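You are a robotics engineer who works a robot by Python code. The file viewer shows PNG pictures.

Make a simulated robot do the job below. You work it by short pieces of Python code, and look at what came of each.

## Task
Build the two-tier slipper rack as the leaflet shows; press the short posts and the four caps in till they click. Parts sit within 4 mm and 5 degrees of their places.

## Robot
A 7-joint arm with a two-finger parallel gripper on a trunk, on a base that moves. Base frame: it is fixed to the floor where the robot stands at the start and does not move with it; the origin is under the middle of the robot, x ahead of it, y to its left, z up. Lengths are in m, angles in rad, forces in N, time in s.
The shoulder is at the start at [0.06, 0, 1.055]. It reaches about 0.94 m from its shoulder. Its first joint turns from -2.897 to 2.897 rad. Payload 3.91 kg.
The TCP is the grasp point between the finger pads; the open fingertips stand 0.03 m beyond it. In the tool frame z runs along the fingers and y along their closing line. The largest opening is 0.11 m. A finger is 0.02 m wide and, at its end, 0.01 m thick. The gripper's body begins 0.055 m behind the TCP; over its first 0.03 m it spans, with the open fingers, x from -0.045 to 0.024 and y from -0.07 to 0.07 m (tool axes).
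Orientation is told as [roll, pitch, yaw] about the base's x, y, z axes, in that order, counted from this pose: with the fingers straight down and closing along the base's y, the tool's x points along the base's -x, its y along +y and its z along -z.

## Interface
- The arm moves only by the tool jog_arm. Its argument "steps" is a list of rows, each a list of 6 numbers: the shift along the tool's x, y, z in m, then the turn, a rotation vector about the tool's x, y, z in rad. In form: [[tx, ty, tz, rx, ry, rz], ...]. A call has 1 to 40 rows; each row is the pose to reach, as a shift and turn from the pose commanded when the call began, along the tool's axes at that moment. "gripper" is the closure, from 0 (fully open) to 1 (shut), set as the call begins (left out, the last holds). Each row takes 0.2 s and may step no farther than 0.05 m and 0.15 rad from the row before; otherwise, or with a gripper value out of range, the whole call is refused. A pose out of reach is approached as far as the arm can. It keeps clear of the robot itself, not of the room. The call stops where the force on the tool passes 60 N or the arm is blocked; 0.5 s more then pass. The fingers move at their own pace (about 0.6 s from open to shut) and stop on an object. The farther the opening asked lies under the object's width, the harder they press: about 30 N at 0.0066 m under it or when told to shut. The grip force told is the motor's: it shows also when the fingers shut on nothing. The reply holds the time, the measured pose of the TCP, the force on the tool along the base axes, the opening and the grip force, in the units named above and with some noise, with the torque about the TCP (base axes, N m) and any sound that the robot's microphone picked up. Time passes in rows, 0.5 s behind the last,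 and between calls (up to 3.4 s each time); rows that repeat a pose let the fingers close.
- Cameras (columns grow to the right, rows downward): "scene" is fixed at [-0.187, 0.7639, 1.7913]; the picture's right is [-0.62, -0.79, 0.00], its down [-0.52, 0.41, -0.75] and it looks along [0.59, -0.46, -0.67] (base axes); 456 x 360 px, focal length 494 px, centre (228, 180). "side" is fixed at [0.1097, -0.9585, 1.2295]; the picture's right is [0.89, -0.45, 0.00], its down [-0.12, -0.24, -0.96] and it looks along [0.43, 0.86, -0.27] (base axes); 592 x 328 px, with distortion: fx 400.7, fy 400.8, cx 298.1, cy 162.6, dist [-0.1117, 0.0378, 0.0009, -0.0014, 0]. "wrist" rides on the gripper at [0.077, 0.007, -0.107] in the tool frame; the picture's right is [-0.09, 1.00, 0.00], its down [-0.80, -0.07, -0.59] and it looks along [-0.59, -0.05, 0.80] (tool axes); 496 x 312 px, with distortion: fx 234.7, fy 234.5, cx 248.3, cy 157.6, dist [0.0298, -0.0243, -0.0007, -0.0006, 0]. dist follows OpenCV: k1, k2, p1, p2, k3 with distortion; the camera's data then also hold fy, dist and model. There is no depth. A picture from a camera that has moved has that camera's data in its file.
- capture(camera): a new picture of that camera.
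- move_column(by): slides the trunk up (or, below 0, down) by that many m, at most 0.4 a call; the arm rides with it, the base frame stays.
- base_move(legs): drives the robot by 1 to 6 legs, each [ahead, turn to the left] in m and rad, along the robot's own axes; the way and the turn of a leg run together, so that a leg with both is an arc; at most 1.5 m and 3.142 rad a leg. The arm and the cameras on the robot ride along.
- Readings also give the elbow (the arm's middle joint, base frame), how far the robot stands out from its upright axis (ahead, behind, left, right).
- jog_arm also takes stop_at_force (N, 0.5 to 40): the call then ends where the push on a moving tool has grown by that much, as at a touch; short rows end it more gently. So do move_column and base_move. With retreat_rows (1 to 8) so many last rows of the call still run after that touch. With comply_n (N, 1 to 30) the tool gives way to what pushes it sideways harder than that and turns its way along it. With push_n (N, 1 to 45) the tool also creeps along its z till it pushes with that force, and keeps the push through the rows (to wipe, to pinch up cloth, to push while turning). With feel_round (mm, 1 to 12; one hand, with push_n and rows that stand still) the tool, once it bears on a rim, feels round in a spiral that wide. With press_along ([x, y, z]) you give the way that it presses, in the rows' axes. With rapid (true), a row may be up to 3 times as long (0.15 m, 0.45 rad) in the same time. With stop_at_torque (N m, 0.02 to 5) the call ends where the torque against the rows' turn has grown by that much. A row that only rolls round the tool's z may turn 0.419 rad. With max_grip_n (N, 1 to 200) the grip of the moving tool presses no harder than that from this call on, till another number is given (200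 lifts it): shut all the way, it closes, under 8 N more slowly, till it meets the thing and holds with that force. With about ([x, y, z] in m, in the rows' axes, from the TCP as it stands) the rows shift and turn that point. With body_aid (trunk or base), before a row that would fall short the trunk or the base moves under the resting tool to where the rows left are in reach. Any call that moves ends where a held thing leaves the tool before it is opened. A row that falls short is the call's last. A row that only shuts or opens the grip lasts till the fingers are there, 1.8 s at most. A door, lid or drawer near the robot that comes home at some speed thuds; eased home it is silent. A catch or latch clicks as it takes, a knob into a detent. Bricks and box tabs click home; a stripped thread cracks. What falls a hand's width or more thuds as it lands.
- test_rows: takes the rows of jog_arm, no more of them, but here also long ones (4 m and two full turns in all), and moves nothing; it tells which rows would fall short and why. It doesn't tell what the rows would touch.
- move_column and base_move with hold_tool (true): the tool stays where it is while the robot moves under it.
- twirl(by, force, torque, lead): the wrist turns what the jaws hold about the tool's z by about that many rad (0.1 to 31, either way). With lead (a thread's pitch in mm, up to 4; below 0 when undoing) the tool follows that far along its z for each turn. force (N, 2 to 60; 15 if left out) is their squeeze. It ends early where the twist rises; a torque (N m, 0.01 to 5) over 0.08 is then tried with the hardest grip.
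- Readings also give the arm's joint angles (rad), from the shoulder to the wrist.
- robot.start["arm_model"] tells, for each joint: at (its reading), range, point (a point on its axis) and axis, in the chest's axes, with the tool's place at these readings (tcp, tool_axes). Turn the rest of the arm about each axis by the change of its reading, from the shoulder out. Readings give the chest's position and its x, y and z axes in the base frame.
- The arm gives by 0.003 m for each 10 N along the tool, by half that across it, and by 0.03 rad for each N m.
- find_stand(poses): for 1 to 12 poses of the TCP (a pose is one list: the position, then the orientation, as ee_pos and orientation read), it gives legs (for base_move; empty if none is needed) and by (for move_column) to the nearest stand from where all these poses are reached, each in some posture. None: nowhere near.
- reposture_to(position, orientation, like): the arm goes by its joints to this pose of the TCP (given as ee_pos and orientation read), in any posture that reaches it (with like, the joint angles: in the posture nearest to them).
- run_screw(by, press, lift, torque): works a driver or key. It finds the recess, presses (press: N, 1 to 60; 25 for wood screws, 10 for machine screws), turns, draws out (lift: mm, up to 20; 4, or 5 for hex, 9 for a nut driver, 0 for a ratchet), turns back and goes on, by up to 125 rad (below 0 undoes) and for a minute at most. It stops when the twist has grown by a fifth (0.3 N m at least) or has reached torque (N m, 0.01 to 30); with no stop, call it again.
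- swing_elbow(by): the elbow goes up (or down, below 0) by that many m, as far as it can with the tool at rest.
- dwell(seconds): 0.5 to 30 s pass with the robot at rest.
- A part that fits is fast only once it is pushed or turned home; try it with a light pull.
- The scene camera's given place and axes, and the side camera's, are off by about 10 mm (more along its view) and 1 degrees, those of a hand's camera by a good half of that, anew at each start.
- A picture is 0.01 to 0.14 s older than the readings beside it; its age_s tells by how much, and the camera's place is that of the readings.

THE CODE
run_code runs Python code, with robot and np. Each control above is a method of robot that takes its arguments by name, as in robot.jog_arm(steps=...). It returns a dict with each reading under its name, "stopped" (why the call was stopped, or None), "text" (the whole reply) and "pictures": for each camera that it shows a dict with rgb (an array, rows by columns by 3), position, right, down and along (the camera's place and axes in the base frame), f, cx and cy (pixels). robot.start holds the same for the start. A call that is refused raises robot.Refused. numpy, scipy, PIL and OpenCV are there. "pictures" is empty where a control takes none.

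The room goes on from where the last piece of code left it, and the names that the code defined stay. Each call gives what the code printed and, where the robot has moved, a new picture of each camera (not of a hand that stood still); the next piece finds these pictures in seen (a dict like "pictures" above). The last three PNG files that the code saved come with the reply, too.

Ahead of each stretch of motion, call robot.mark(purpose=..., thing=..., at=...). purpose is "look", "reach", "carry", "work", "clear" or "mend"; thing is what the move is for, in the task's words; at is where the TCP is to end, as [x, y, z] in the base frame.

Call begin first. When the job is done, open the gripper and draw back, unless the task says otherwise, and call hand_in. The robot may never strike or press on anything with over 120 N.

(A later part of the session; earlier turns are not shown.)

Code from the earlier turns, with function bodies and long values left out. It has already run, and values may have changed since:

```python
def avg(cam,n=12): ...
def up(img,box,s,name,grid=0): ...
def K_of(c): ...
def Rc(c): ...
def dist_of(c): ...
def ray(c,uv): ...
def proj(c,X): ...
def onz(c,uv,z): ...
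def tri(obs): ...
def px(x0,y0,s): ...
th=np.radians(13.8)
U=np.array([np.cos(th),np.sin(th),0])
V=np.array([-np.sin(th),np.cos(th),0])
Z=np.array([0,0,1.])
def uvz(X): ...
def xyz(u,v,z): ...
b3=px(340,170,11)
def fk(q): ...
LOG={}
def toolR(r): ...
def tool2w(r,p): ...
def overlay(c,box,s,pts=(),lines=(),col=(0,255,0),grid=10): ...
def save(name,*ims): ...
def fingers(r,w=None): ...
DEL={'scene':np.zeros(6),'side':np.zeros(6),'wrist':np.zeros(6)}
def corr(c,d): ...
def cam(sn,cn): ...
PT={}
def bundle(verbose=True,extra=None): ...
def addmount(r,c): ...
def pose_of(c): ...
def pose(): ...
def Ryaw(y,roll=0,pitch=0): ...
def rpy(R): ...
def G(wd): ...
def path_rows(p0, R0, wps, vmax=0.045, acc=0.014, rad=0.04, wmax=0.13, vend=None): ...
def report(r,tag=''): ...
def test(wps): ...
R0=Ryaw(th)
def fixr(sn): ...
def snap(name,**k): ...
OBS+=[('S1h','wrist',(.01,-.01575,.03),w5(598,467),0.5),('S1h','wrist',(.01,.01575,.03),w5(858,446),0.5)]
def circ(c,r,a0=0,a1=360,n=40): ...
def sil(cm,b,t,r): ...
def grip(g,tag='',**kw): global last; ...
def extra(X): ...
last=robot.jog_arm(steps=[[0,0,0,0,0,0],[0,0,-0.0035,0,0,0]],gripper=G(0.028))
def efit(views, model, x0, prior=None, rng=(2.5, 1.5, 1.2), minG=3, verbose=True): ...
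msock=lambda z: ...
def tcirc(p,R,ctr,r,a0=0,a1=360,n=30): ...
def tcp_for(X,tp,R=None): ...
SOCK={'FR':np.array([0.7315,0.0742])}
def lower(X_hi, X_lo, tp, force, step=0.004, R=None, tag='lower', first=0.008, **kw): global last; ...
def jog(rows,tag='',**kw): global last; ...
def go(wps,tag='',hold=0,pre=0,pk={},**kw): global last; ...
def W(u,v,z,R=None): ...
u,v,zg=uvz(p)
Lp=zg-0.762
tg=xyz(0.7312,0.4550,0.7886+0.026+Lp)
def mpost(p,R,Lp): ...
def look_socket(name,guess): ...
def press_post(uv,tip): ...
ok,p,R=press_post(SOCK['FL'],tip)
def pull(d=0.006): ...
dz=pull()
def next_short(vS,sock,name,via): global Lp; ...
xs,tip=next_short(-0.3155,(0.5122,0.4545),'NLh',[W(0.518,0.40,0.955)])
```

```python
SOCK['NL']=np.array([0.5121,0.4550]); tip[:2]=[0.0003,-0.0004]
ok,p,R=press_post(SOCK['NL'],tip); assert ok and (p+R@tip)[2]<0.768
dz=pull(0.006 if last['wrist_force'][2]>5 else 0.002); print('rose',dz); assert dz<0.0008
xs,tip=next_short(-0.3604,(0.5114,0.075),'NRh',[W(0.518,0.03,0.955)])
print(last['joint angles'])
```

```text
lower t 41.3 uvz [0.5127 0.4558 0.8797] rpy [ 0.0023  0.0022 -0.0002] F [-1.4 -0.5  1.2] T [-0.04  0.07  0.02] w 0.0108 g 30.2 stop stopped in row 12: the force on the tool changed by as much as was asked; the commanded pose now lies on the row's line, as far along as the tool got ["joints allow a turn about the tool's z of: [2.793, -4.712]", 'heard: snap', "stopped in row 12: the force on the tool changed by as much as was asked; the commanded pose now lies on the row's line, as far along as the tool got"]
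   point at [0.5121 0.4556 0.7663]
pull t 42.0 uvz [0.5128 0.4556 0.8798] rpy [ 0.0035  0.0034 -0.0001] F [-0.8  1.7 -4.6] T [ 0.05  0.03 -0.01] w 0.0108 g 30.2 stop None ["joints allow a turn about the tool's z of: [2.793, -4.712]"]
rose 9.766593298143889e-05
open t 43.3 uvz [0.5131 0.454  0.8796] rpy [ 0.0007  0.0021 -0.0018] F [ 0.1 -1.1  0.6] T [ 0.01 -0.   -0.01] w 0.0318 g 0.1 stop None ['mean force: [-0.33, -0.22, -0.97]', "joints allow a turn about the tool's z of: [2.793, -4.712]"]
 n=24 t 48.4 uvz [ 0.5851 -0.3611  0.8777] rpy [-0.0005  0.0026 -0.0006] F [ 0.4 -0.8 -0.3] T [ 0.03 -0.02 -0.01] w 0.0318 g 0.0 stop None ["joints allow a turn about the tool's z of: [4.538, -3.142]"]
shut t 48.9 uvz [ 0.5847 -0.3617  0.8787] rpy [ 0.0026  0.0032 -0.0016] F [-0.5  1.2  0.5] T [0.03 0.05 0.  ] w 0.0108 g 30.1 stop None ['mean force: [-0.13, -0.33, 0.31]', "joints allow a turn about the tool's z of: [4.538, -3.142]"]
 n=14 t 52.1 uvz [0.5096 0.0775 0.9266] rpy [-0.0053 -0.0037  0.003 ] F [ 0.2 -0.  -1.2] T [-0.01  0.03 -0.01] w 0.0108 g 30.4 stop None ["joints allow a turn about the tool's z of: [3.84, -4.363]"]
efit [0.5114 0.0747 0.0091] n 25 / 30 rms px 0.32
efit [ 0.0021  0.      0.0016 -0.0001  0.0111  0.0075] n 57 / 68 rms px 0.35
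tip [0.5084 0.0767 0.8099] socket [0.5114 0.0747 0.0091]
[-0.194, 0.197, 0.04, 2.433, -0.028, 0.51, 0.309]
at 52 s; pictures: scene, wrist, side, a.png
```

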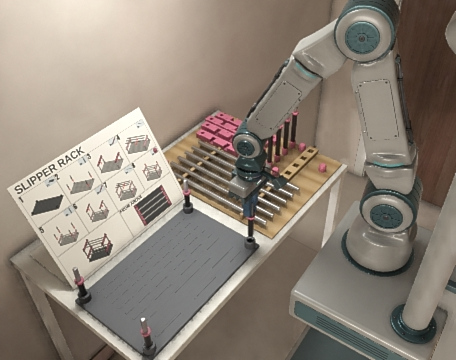

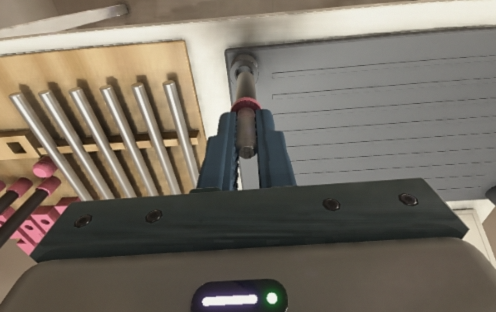

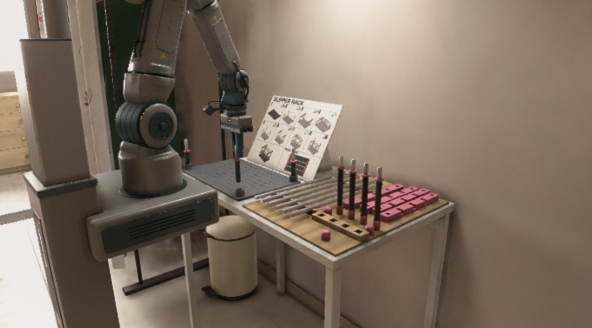

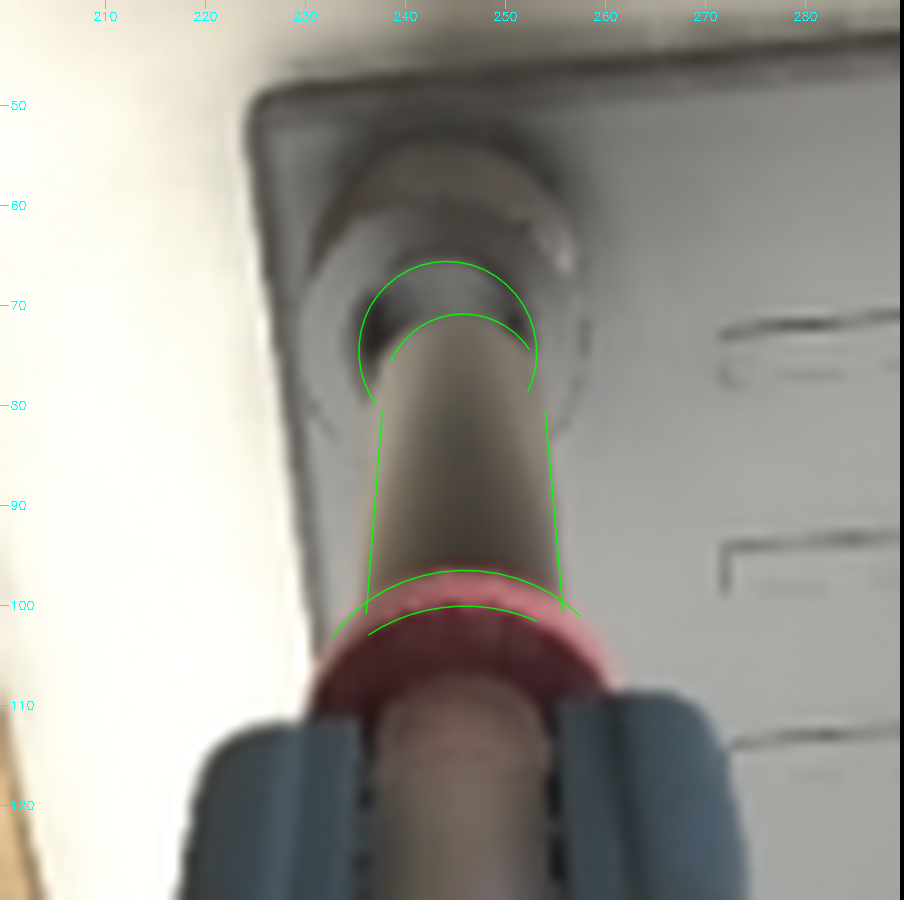

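```python
for k in LOG: print(k,LOG[k]['r']['chest position'],LOG[k]['r']['trunk travel left (down, up)'],LOG[k]['r']['joint angles'])
SOCK['NR']=np.array([0.5113,0.0747]); tip[:2]=[0.0015,-0.0002]
u,v=SOCK['NR']
robot.mark(purpose='work',thing='short post',at=list(tcp_for(xyz(u,v,0.7667),tip)))
p,R=lower(xyz(u,v,0.80),xyz(u,v,0.7615),tip,10)
s=snap('NRi')
save('a.png',overlay(cam('NRi','wrist'),(200,40,290,130),8))
```

```text
start [0.0003, 0.0002, 1.0549] [-0.5, 0.11] [0.555, 0.215, -0.098, 1.995, 0.026, 0.934, -0.668]
base [0.1469, 0.022, 1.0529] [-0.5, 0.11] [0.555, 0.215, -0.098, 1.997, 0.026, 0.932, -0.667]
S1h [0.1466, 0.0219, 1.0529] [-0.5, 0.11] [0.497, 0.408, -0.086, 2.058, 0.047, 0.675, -0.557]
S1o [0.1468, 0.0219, 1.0529] [-0.5, 0.11] [0.513, 0.541, -0.07, 2.087, 0.065, 0.513, -0.572]
S1g [0.1467, 0.0219, 1.0529] [-0.5, 0.11] [0.513, 0.541, -0.07, 2.087, 0.065, 0.513, -0.574]
S1g2 [0.1467, 0.0219, 1.0529] [-0.5, 0.11] [0.513, 0.532, -0.07, 2.086, 0.063, 0.524, -0.572]
FRh [0.1468, 0.022, 1.0529] [-0.5, 0.11] [-0.103, 0.616, 0.002, 1.712, 0.005, 0.812, 0.157]
FRi [0.1468, 0.022, 1.0528] [-0.5, 0.11] [-0.106, 0.696, -0.002, 1.726, 0.0, 0.721, 0.161]
FRp [0.1464, 0.0221, 1.0542] [-0.5, 0.11] [-0.106, 0.696, -0.002, 1.726, 0.0, 0.721, 0.161]
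FRo [0.1463, 0.0222, 1.0544] [-0.5, 0.11] [-0.106, 0.695, -0.002, 1.726, 0.0, 0.723, 0.161]
S2o [0.1461, 0.022, 1.0544] [-0.5, 0.11] [0.581, 0.574, -0.098, 2.0, 0.093, 0.572, -0.686]
FLh [0.1461, 0.0222, 1.0544] [-0.5, 0.11] [-0.66, 1.094, 0.038, 0.77, -0.038, 1.276, 0.744]
FLi [0.1442, 0.0197, 1.0551] [-0.5, 0.11] [-0.654, 1.15, 0.037, 0.794, -0.037, 1.197, 0.738]
NLh_prev_open [0.1461, 0.0215, 1.0537] [-0.5, 0.11] [-0.656, 1.143, 0.037, 0.801, -0.037, 1.196, 0.74]
NLh_o [0.1462, 0.0211, 1.0539] [-0.5, 0.11] [0.639, 0.621, -0.12, 1.902, 0.11, 0.625, -0.771]
NLh [0.1461, 0.0212, 1.0539] [-0.5, 0.11] [-0.817, 0.67, 0.168, 1.607, -0.136, 0.874, 1.094]
NRh_prev_open [0.1461, 0.0216, 1.0547] [-0.5, 0.11] [-0.826, 0.749, 0.154, 1.623, -0.147, 0.782, 1.1]
NRh_o [0.1459, 0.0214, 1.0549] [-0.5, 0.11] [0.672, 0.675, -0.173, 1.787, 0.166, 0.695, -0.878]
NRh [0.1456, 0.0217, 1.0549] [-0.5, 0.11] [-0.194, 0.197, 0.04, 2.433, -0.028, 0.51, 0.309]
lower t 55.3 uvz [0.5129 0.0752 0.8825] rpy [0.0005 0.0006 0.003 ] F [-0.7 -0.3  0.8] T [-0.05  0.    0.  ] w 0.0108 g 29.7 stop stopped in row 12: the force on the tool changed by as much as was asked; the commanded pose now lies on the row's line, as far along as the tool got ["joints allow a turn about the tool's z of: [3.84, -4.363]", 'heard: snap', "stopped in row 12: the force on the tool changed by as much as was asked; the commanded pose now lies on the row's line, as far along as the tool got"]
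   point at [0.5113 0.0751 0.7658]
at 55 s; pictures: scene, wrist, side, a.png
```

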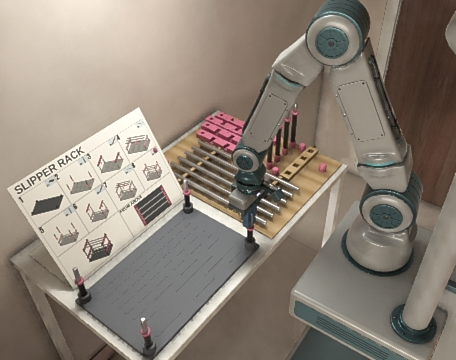

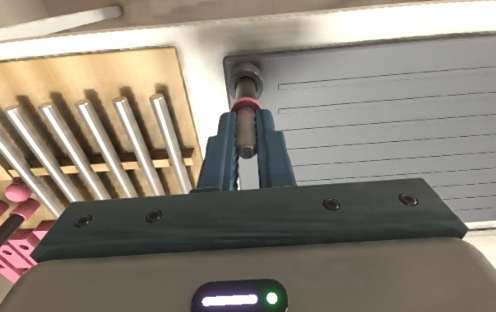

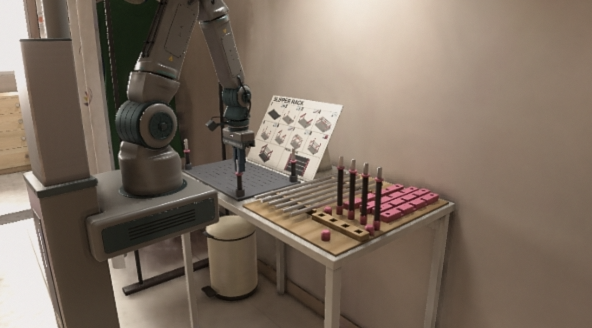

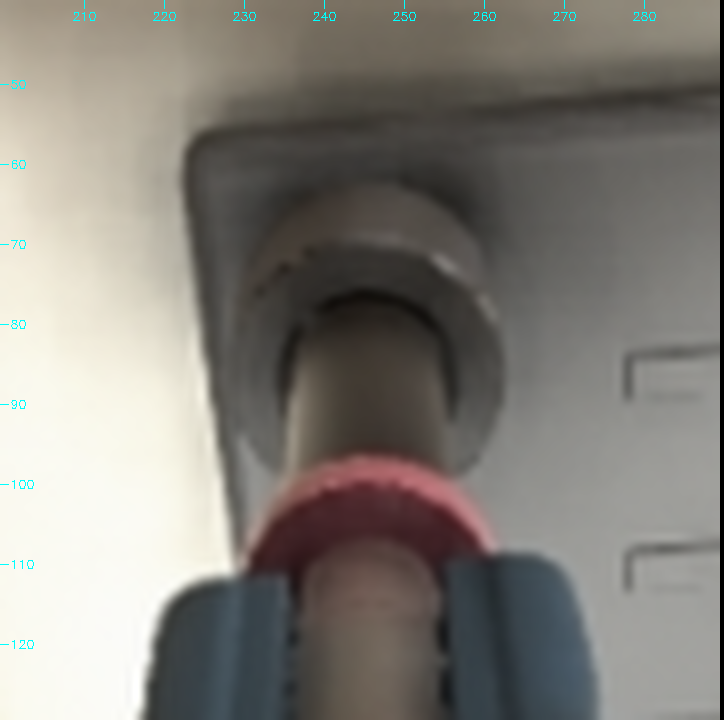

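```python
dz=pull(0.002); print('rose',dz); assert dz<0.0008
p,R=pose(); u,v,_=uvz(p)
robot.mark(purpose='clear',thing='short post',at=list(xyz(u,v,0.94)))
grip(G(0.045),'open'); snap('NRo')
robot.mark(purpose='reach',thing='side bar',at=list(xyz(0.82,-0.2245,0.797)))
go([W(u,v,0.975),W(0.70,-0.10,0.99),W(0.765,-0.225,0.975)],pk=dict(rad=[0.045,0.08]))
s=snap('Bh')
up(s['wrist']['rgb'],(110,0,350,200),6,'a.png',10)
```

```text
pull t 56.0 uvz [0.5128 0.0753 0.8826] rpy [0.0002 0.0003 0.003 ] F [-0.4 -0.5 -6.8] T [ 0.04 -0.04  0.  ] w 0.0108 g 30.1 stop None ["joints allow a turn about the tool's z of: [3.84, -4.363]"]
rose 2.3926316753741794e-05
open t 57.0 uvz [0.513  0.0754 0.8826] rpy [-0.      0.0006  0.0031] F [-0.3  0.2 -0.2] T [0. 0. 0.] w 0.0448 g 0.1 stop None ['mean force: [0.28, -0.49, 0.21]', "joints allow a turn about the tool's z of: [3.84, -4.363]"]
 n=13 t 60.0 uvz [ 0.7657 -0.2253  0.9767] rpy [0.0023 0.0015 0.0028] F [-0.5  0.3  0.1] T [-0.02 -0.    0.  ] w 0.0448 g 0.0 stop None ["joints allow a turn about the tool's z of: [4.014, -3.142]"]
at 60 s; pictures: scene, wrist, side, a.png
```

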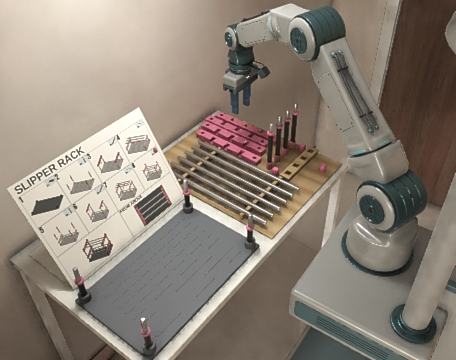

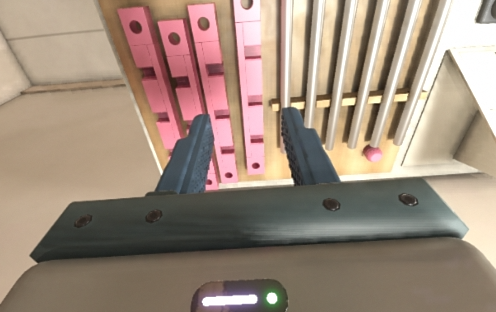

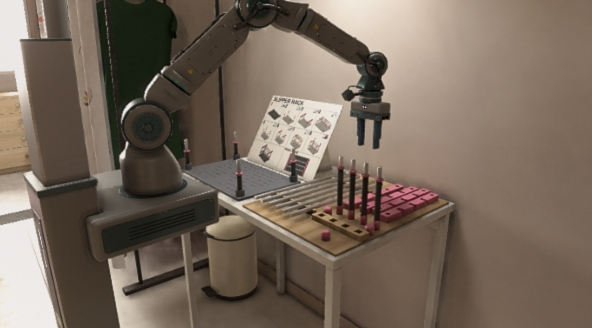

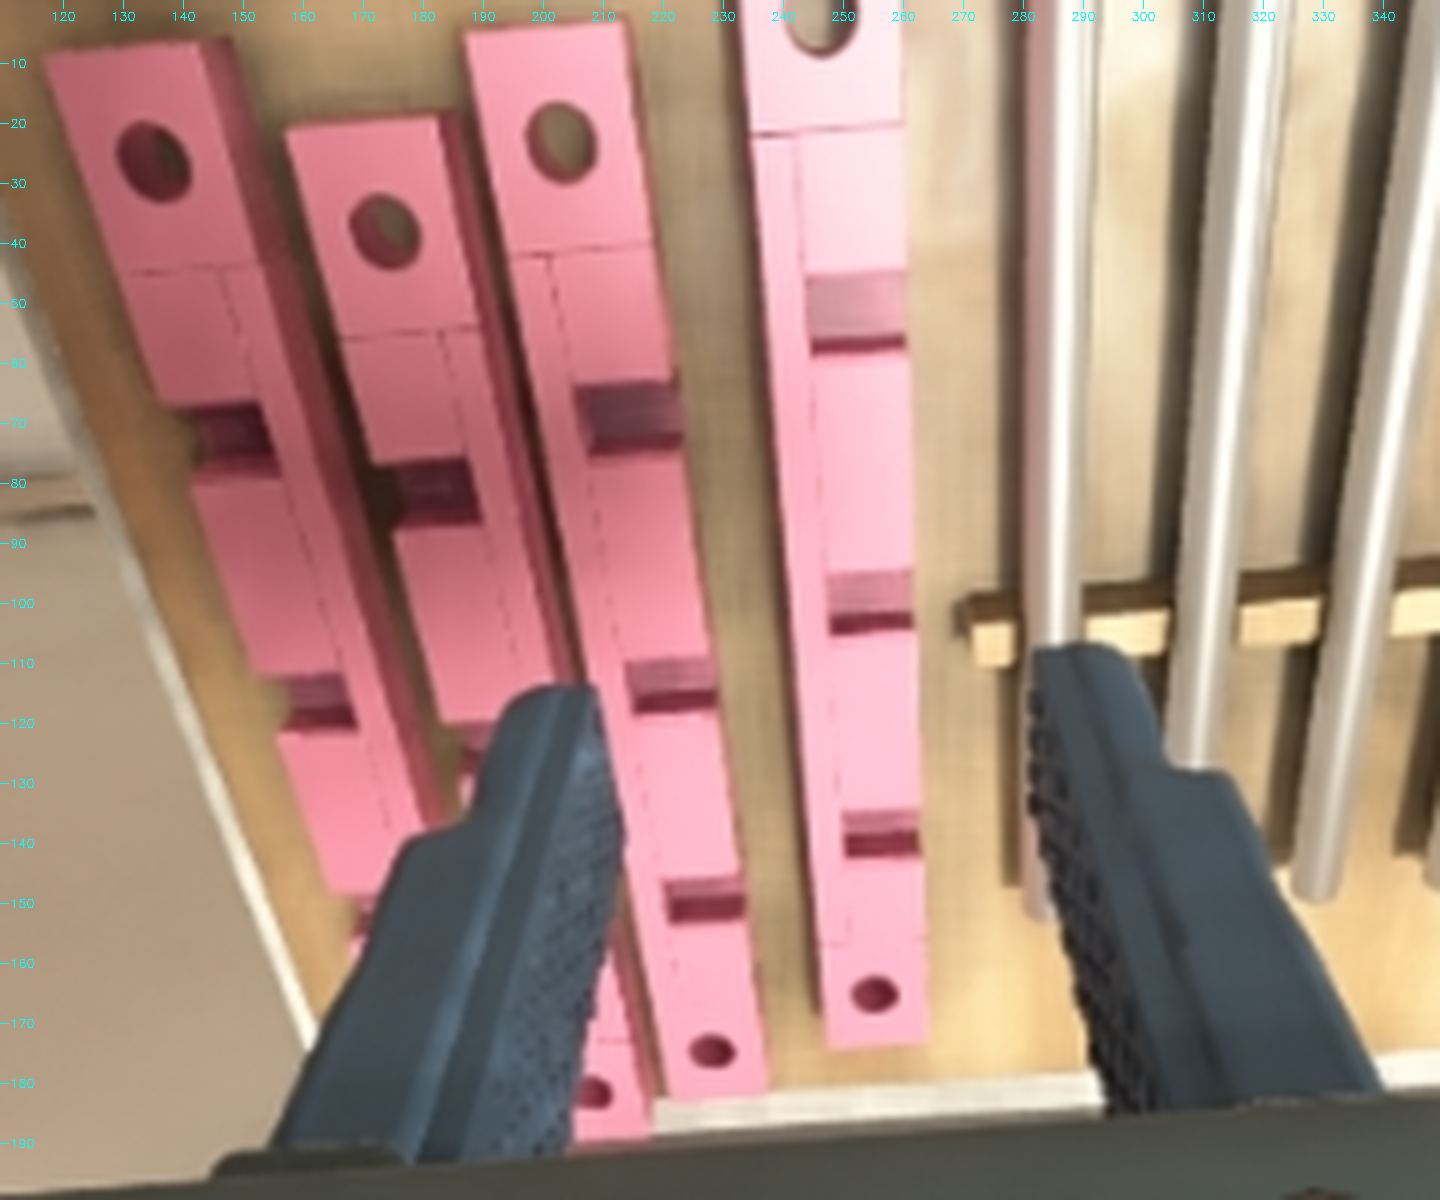

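```python
w6=px(110,0,6)
for k,p_ in {'B4n':w6(154,161),'B3n':w6(384,231),'B2n':w6(562,142),'B1f':w6(875,994),'B2f':w6(712,1051),'B3f':w6(590,1093)}.items(): OBS.append(('Bh','wrist',k,p_,0.35))
OBS.append(('start','side','B4n',b3(523,481),0.5))
for sn,k,uv in [('FRh','FR',(0.7315,0.0742)),('FLh','FL',(0.7322,0.4542)),('NLh','NL',(0.5122,0.4551)),('NRh','NR',(0.5113,0.0747))]:
    OBS.append((sn,'wrist',k,tuple(proj(cam(sn,'wrist'),xyz(*uv,0.7886))[0]),0.4))
_extra=extra
def extra(X):
    return np.r_[_extra(X),(X['B4n'][2]-X['B3n'][2])/0.0003,[(np.linalg.norm(X['B%dn'%i]-X['B%df'%i])-np.linalg.norm(X['FR']-X['NR']))/0.0003 for i in (2,3,4)]]
DEL0={k:v.copy() for k,v in DEL.items()}
bundle(extra=extra)
def barpts(x,pts):
    # x: u,v,yaw,ztop ; pts in bar frame (a along, b toward +v, c up from the top)
    cy,sy=np.cos(x[2]),np.sin(x[2]); P=np.atleast_2d(np.array(pts,float))
    return np.outer(x[0]+cy*P[:,0]-sy*P[:,1],U)+np.outer(x[1]+sy*P[:,0]+cy*P[:,1],V)+np.outer(x[3]+P[:,2],Z)
def seg(a,b,n=8): return np.linspace(a,b,n)
def barmodel(x,side,wd=0.015,rh=0.0068,hl=0.127,holes=(-1,1),spans=((-.125,-.065),(-.045,-.01),(.01,.045),(.065,.125)),nw=0.007):
    L=[]; t=np.linspace(0,2*np.pi,24)
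    for hs in holes: L.append(barpts(x,np.stack([hs*.11+rh*np.cos(t),rh*np.sin(t),0*t],1)))
    for a0,a1 in spans:
        for sg in (1,-1): L.append(barpts(x,seg([a0,sg*wd,0],[a1,sg*wd,0])))
    for n_ in (-.055,0,.055):
        for sg in (1,-1): L.append(barpts(x,seg([n_+sg*nw,-side*.003,0],[n_+sg*nw,side*.012,0],4)))
    return L
c=cam('Bh','wrist'); zb=PT['B2n'][2]
BAR={}; L=[]
for i,side in [(1,1),(2,1),(3,-1),(4,-1)]:
    f=uvz(PT['B%df'%i]); n_=uvz(PT['B%dn'%i]) if i>1 else f-[0.22,0,0]
    x0=[(f[0]+n_[0])/2,(f[1]+n_[1])/2,np.arctan2(f[1]-n_[1],f[0]-n_[0]),zb]
    BAR[i]=np.array(x0); print(i,BAR[i])
    L+=barmodel(x0,side)
save('a.png',overlay(c,(110,0,310,200),6,lines=L))
```

```text
scene [-0.0057  0.0023  0.0002 -0.0009 -0.009   0.0154] [0.0039 0.0037 0.002  0.0025 0.0027 0.0015]
side [ 0.0017  0.0034  0.0004 -0.0102 -0.0009  0.0011] [0.0018 0.002  0.0024 0.0019 0.0016 0.0021]
wrist [-0.0009  0.0024  0.0022 -0.0012  0.011   0.0027] [0.0003 0.0003 0.0005 0.0015 0.0015 0.0015]
B1f [ 0.9276 -0.2237  0.7855] [0.9 0.7 0.9]
B2f [ 0.9436 -0.2701  0.7855] [0.7 0.7 0.9]
B2n [ 0.7235 -0.2687  0.7855] [0.5 0.5 0.9]
B3f [ 0.9557 -0.3064  0.7855] [0.8 0.7 0.9]
B3n [ 0.7356 -0.305   0.7855] [0.6 0.5 0.9]
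B4f [ 0.9409 -0.3465  0.7855] [0.8 1.7 0.9]
B4n [ 0.7208 -0.3438  0.7854] [0.6 0.6 0.9]
FL [0.7318 0.4545 0.7897] [0.6 0.4 1. ]
FR [0.731  0.0744 0.7898] [0.5 0.4 1. ]
L1c [ 0.6534 -0.2253  0.9042] [0.7 0.5 0.8]
L1t [ 0.6534 -0.2253  0.9361] [0.7 0.5 0.8]
L2c [ 0.6532 -0.2705  0.9042] [0.7 0.4 0.8]
L2t [ 0.6532 -0.2705  0.9362] [0.7 0.4 0.8]
L3c [ 0.6529 -0.3157  0.9042] [0.7 0.4 0.8]
L3t [ 0.6529 -0.3157  0.9361] [0.7 0.4 0.8]
L4c [ 0.6521 -0.3603  0.9042] [1.1 1.2 0.8]
L4t [ 0.6521 -0.3603  0.9361] [1.1 1.2 0.8]
NL [0.5117 0.4551 0.7897] [0.5 0.4 1. ]
NR [0.5109 0.0749 0.7897] [0.5 0.4 0.9]
Rn0 [ 0.515  -0.0057  0.7827] [0.8 1.2 1.3]
Rn1 [ 0.5148 -0.0397  0.7827] [0.8 1.  1.3]
Rn2 [ 0.5149 -0.0733  0.7827] [0.8 1.  1.3]
Rn3 [ 0.5147 -0.1076  0.7827] [0.7 0.8 1.3]
Rn4 [ 0.5145 -0.1417  0.7827] [0.8 0.8 1.3]
S1c [ 0.5832 -0.2247  0.8376] [1.3 1.5 1.4]
S1k [ 0.5832 -0.2256  0.8402] [0.6 0.3 1. ]
S1t [ 0.5827 -0.2252  0.8844] [0.4 0.2 0.7]
S2c [ 0.5824 -0.2694  0.8391] [1.3 1.5 1.4]
S2k [ 0.5828 -0.2705  0.8402] [0.7 0.3 1. ]
S2t [ 0.5825 -0.27    0.8845] [0.5 0.3 0.6]
S3c [ 0.5829 -0.314   0.8378] [1.4 1.6 1.5]
S3k [ 0.5829 -0.3152  0.8401] [0.7 0.5 1. ]
S3t [ 0.5826 -0.315   0.8845] [0.5 0.4 0.6]
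S4c [ 0.5825 -0.36    0.8388] [1.4 1.6 1.4]
S4k [ 0.5832 -0.3599  0.8401] [0.9 0.9 1. ]
S4t [ 0.5822 -0.3592  0.8844] [0.7 0.6 0.7]
capA [ 0.5128 -0.3151  0.7871] [0.7 0.6 1.3]
capB [ 0.6204 -0.2117  0.7872] [0.7 0.6 1.3]
capC [ 0.6195 -0.3672  0.7872] [1.  0.8 1.3]
matNL [0.4797 0.0134 0.762 ] [1.  1.3 1.1]
matNR [ 0.4775 -0.3836  0.7621] [1.2 1.  1.1]
rms 0.3379380298126823
big ('start', 'scene', 'Rn3') [0.2113 1.8448]
big ('base', 'wrist', 'NR') [ 0.0863 -0.97  ]
big ('start', 'wrist', 'capA') [0.5295 1.558 ]
1 [ 0.8176 -0.2237  0.      0.7855]
2 [ 0.8336 -0.2694 -0.0061  0.7855]
3 [ 0.8456 -0.3057 -0.006   0.7855]
4 [ 0.8309 -0.3451 -0.0122  0.7855]
at 60 s; pictures: a.png
```

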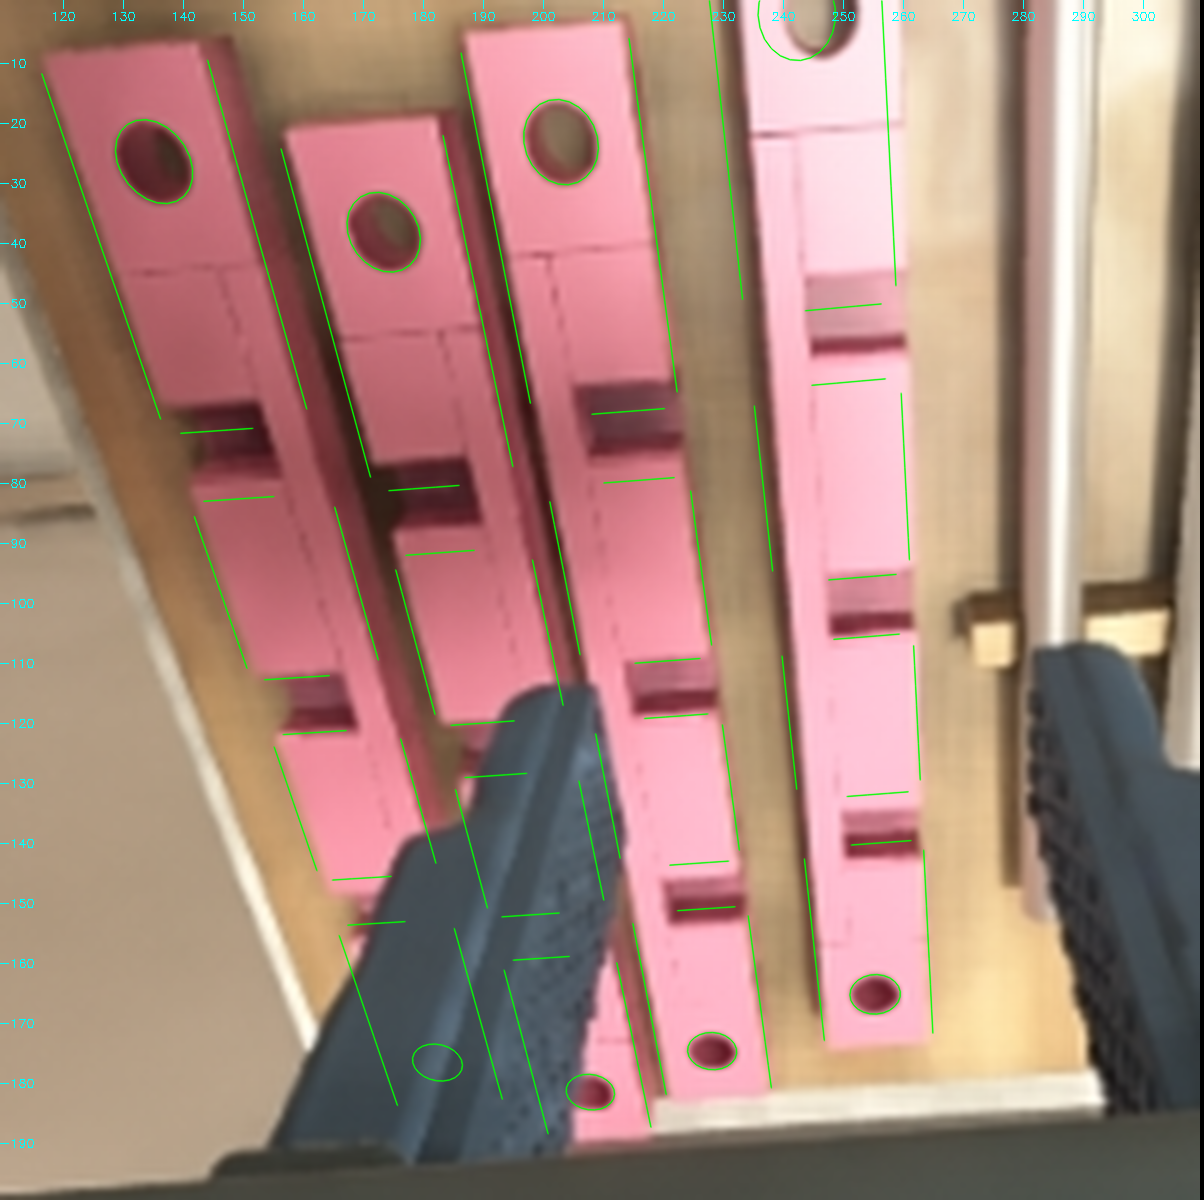

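```python
def barmodel(x,side,wd=0.014,rh=0.0066,holes=(-1,1),spans=((-.122,-.07),(-.05,-.01),(.01,.05),(.07,.122)),nw=0.007,notches=(-.06,0,.06),sides=(1,-1)):
    L=[]; t=np.linspace(0,2*np.pi,24)
    for hs in holes: L.append(barpts(x,np.stack([hs*.11+rh*np.cos(t),rh*np.sin(t),0*t],1)))
    for a0,a1 in spans:
        for sg in sides: L.append(barpts(x,seg([a0,sg*wd,0],[a1,sg*wd,0])))
    for n_ in notches:
        for sg in (1,-1): L.append(barpts(x,seg([n_+sg*nw,-side*.003,0],[n_+sg*nw,side*.012,0],4)))
    return L
c=cam('Bh','wrist'); BAR[1][1:3]=[-0.2216,-0.019]; L=[]
SIDE={1:1,2:1,3:-1,4:-1}
for i,kw in [(1,{}),(2,{}),(3,dict(spans=((-.122,-.07),(-.05,-.015)),notches=(-.06,))),(4,dict(holes=(-1,),spans=((-.122,-.07),(-.05,-.01),(.01,.04)),notches=(-.06,0)))]:
    m=lambda x,c:barmodel([x[0],x[1],x[2],zb],SIDE[i],wd=x[3],rh=x[4],nw=x[5],**kw)
    x=efit([c],m,list(BAR[i][:3])+[.014,.0066,.007],[.01,.01,.1,.001,.001,.001],rng=(1.5,1.2)); BAR[i][:3]=x[:3]; L+=m(x,c)
print('rack end',uvz(onz(c,w6(972,625),0.782)),uvz(onz(c,w6(975,668),0.782)))
save('a.png',overlay(c,(110,0,310,200),6,lines=L))
save('b.png',overlay(c,(270,70,450,190),8))
# bar thickness from the earlier view: bottom and top of B2's near end
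cb=cam('S1h','wrist')
save('c.png',overlay(cb,(200,130,280,195),12,lines=[barpts(BAR[2],[[-.126,-.014,0],[-.126,.014,0],[-.126,.014,-.02],[-.126,-.014,-.02],[-.126,-.014,0]])]))
```

```text
efit [ 0.8172 -0.2216 -0.0189  0.0141  0.0067  0.0072] n 120 / 136 rms px 0.3
efit [ 0.8335 -0.2693 -0.0063  0.0141  0.0064  0.0069] n 135 / 136 rms px 0.33
efit [ 0.8457 -0.3055 -0.0083  0.014   0.0065  0.0069] n 87 / 88 rms px 0.29
efit [ 0.831  -0.3447 -0.0091  0.0141  0.0065  0.0072] n 86 / 88 rms px 0.22
rack end [ 0.8255 -0.195   0.782 ] [ 0.8362 -0.1945  0.782 ]
at 60 s; pictures: a.png, b.png, c.png
```

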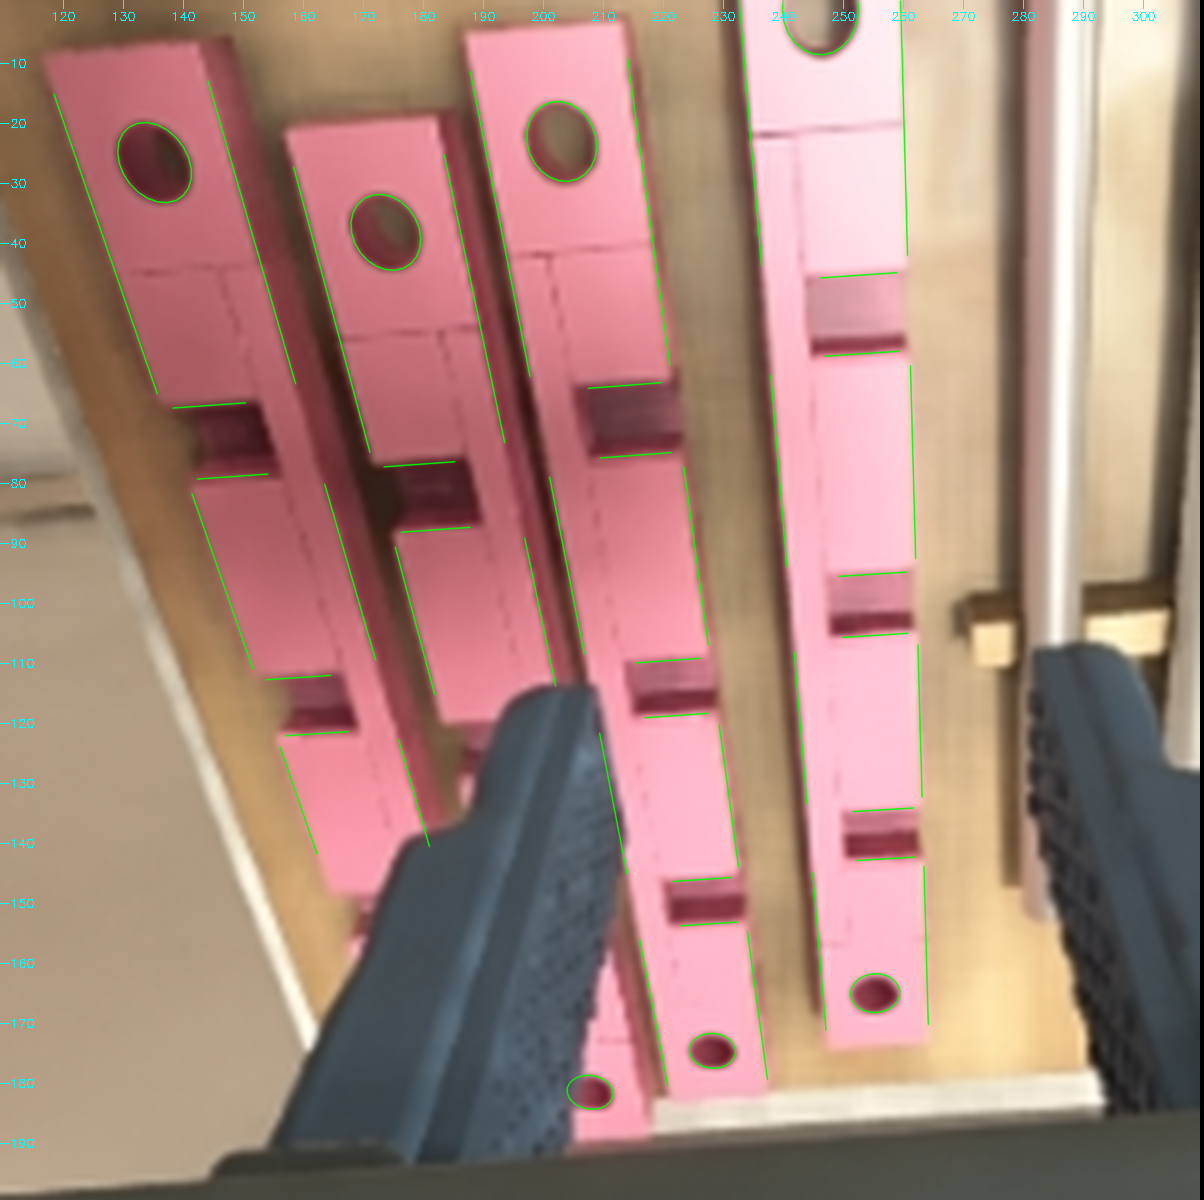

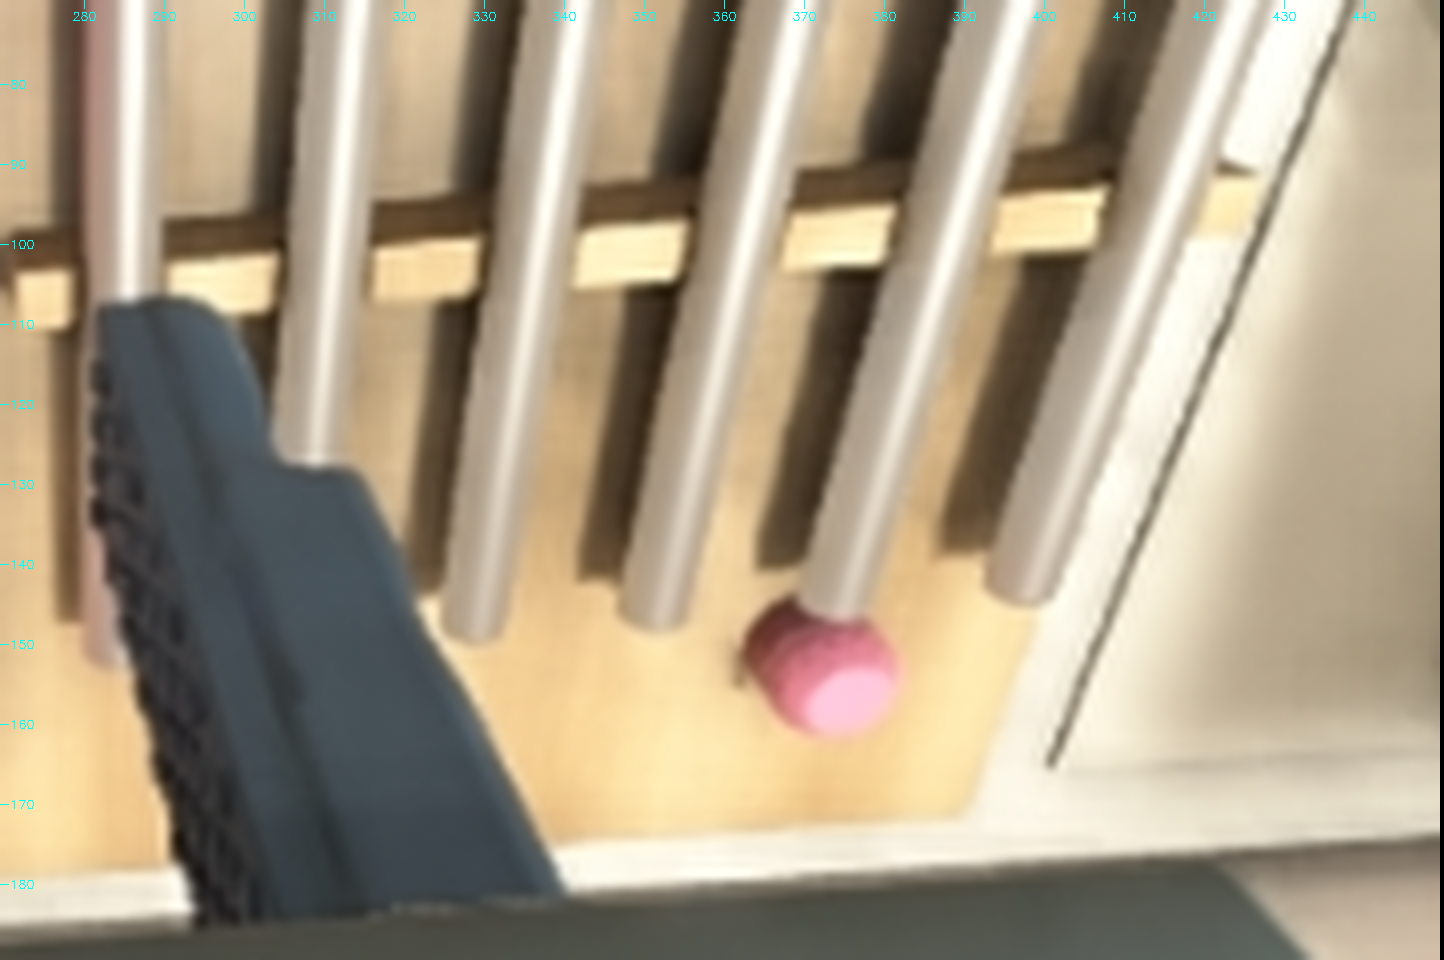

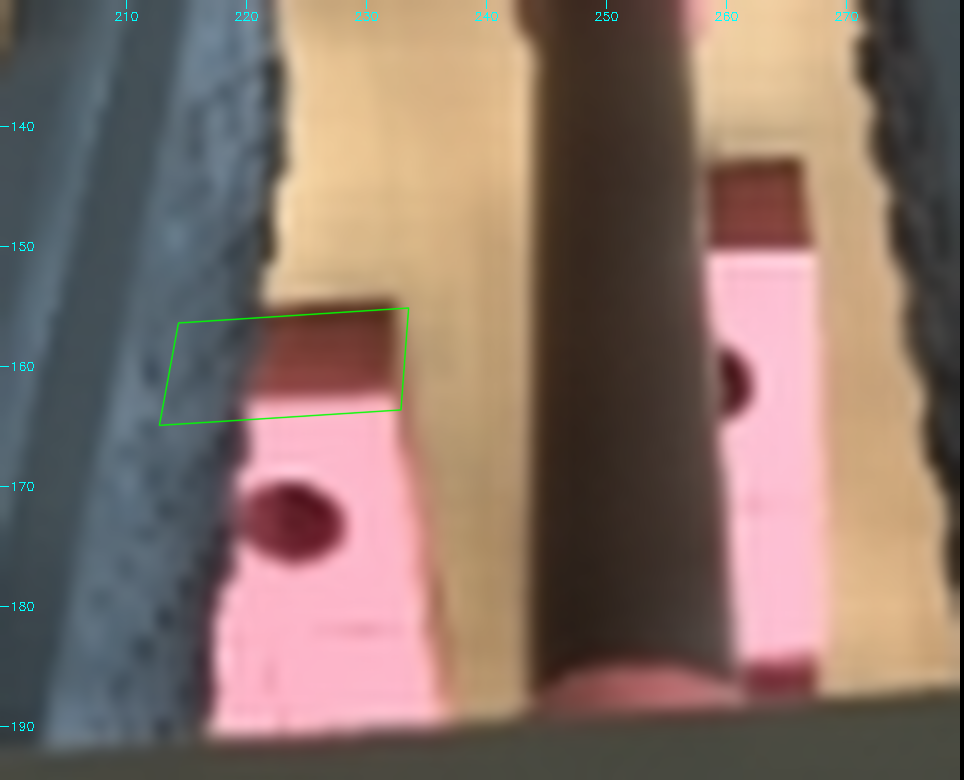

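```python
Rb=Ryaw(th+BAR[1][2])
tg=xyz(0.8130,-0.2222,0.800)
robot.mark(purpose='reach',thing='side bar',at=list(tg))
p,R=go([W(0.813,-0.2222,0.89,Rb),W(0.813,-0.2222,0.826,Rb)],gripper=G(0.036))
s=snap('B1h'); c=cam('B1h','wrist')
kw=dict(holes=(),spans=((-.072,-.068),(-.05,-.025)),notches=(-.06,))
save('a.png',overlay(c,(170,0,330,200),6,lines=barmodel(BAR[1],1)+fingers(s['r'])))
```

```text
n=6 t 61.6 uvz [ 0.8144 -0.2238  0.8268] rpy [-0.0033 -0.0017 -0.0207] F [-0.1  0.7  1.2] T [ 0.   -0.03 -0.01] w 0.0357 g 0.1 stop None ["joints allow a turn about the tool's z of: [3.84, -3.142]"]
at 62 s; pictures: scene, wrist, side, a.png
```

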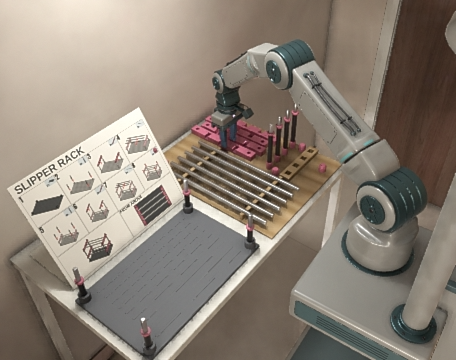

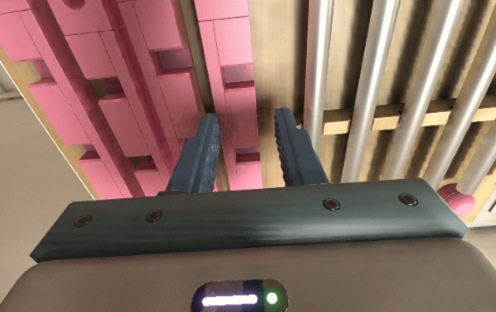

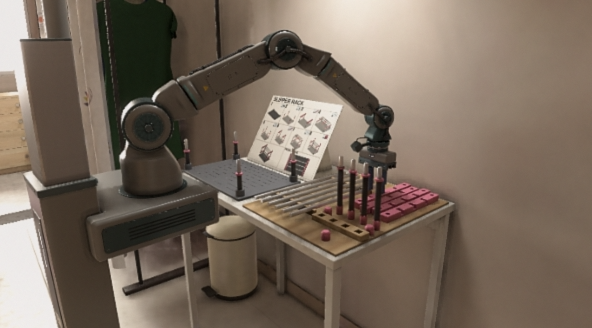

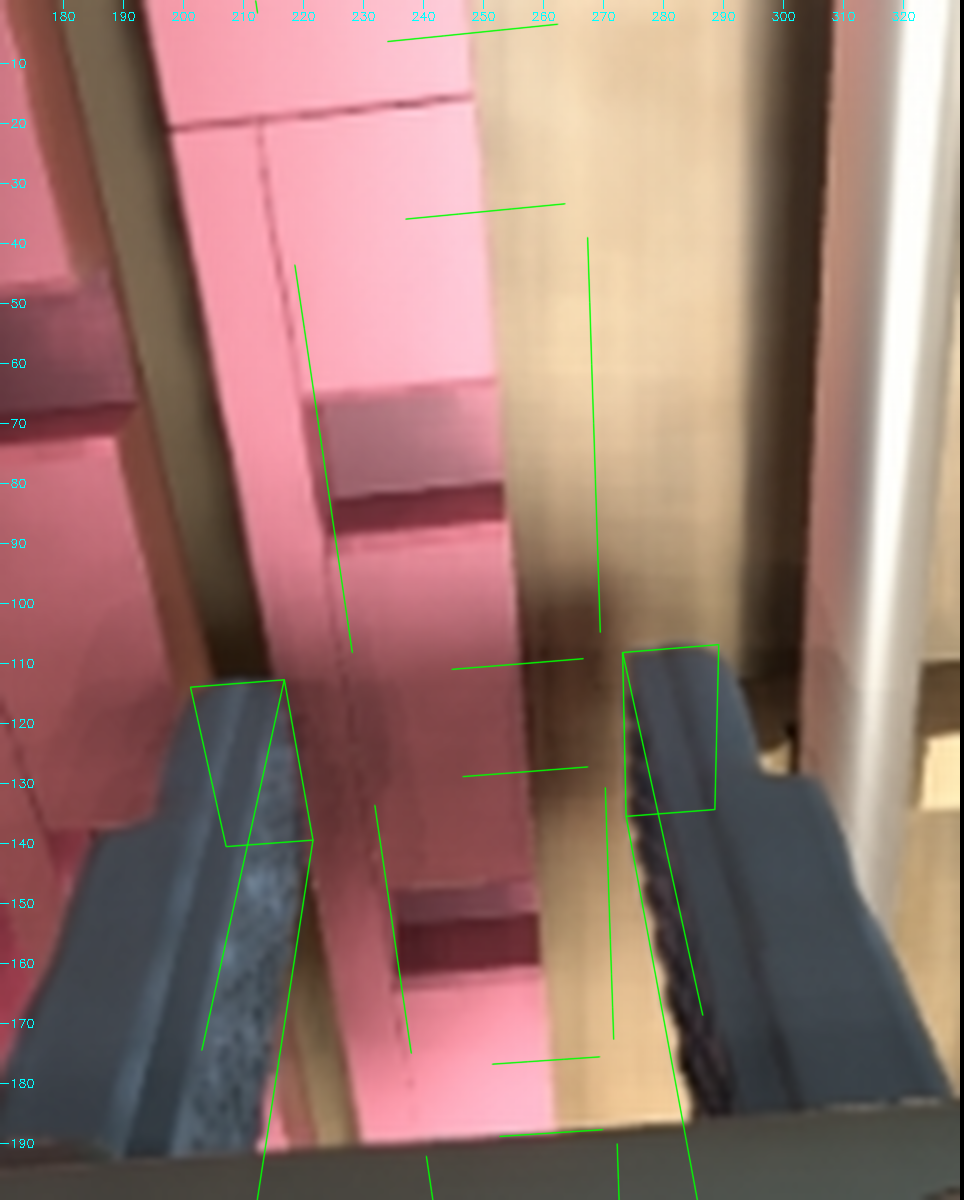

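```python
save('a.png',overlay(cam('Bh','scene'),(180,95,290,185),7),overlay(cam('B1h','scene'),(180,95,290,185),7))
save('b.png',overlay(cam('Bh','side'),(340,140,460,240),6),overlay(cam('B1h','side'),(340,140,460,240),6))
L=[]
for i in BAR: L+=barmodel(BAR[i],SIDE[i])
save('c.png',overlay(c,(0,0,496,220),3,lines=[l for l in L if (proj(c,l)[:,1]>-30).all()]))
print(last['text'])
```

```text
time_s: 61.6
ee_pos: [0.8435, -0.0228, 0.8253]
orientation: [-0.006, 0.001, 0.222]
wrist_force: [-0.3, 0.6, 1.2]
wrist_torque: [0.01, -0.03, -0.01]
width: 0.0357
grip_force: 0.1
joint angles: [0.346, 1.028, -0.084, 1.215, 0.084, 0.899, -0.365]
elbow: [0.5482, 0.0173, 1.2182]
joints allow a turn about the tool's z of: [3.84, -3.142]
trunk travel left (down, up): [-0.5, 0.11]
robot x, y, heading: [0.1445, 0.02, 0.298]
stands out: [0.711, 0.25, 0.258, 0.304]
chest position: [0.1458, 0.0215, 1.0549]
chest axes: [[0.9562, 0.2926, -0.0001], [-0.2926, 0.9562, 0.0001], [0.0001, -0.0001, 1.0]]
at 62 s; pictures: a.png, b.png, c.png
```

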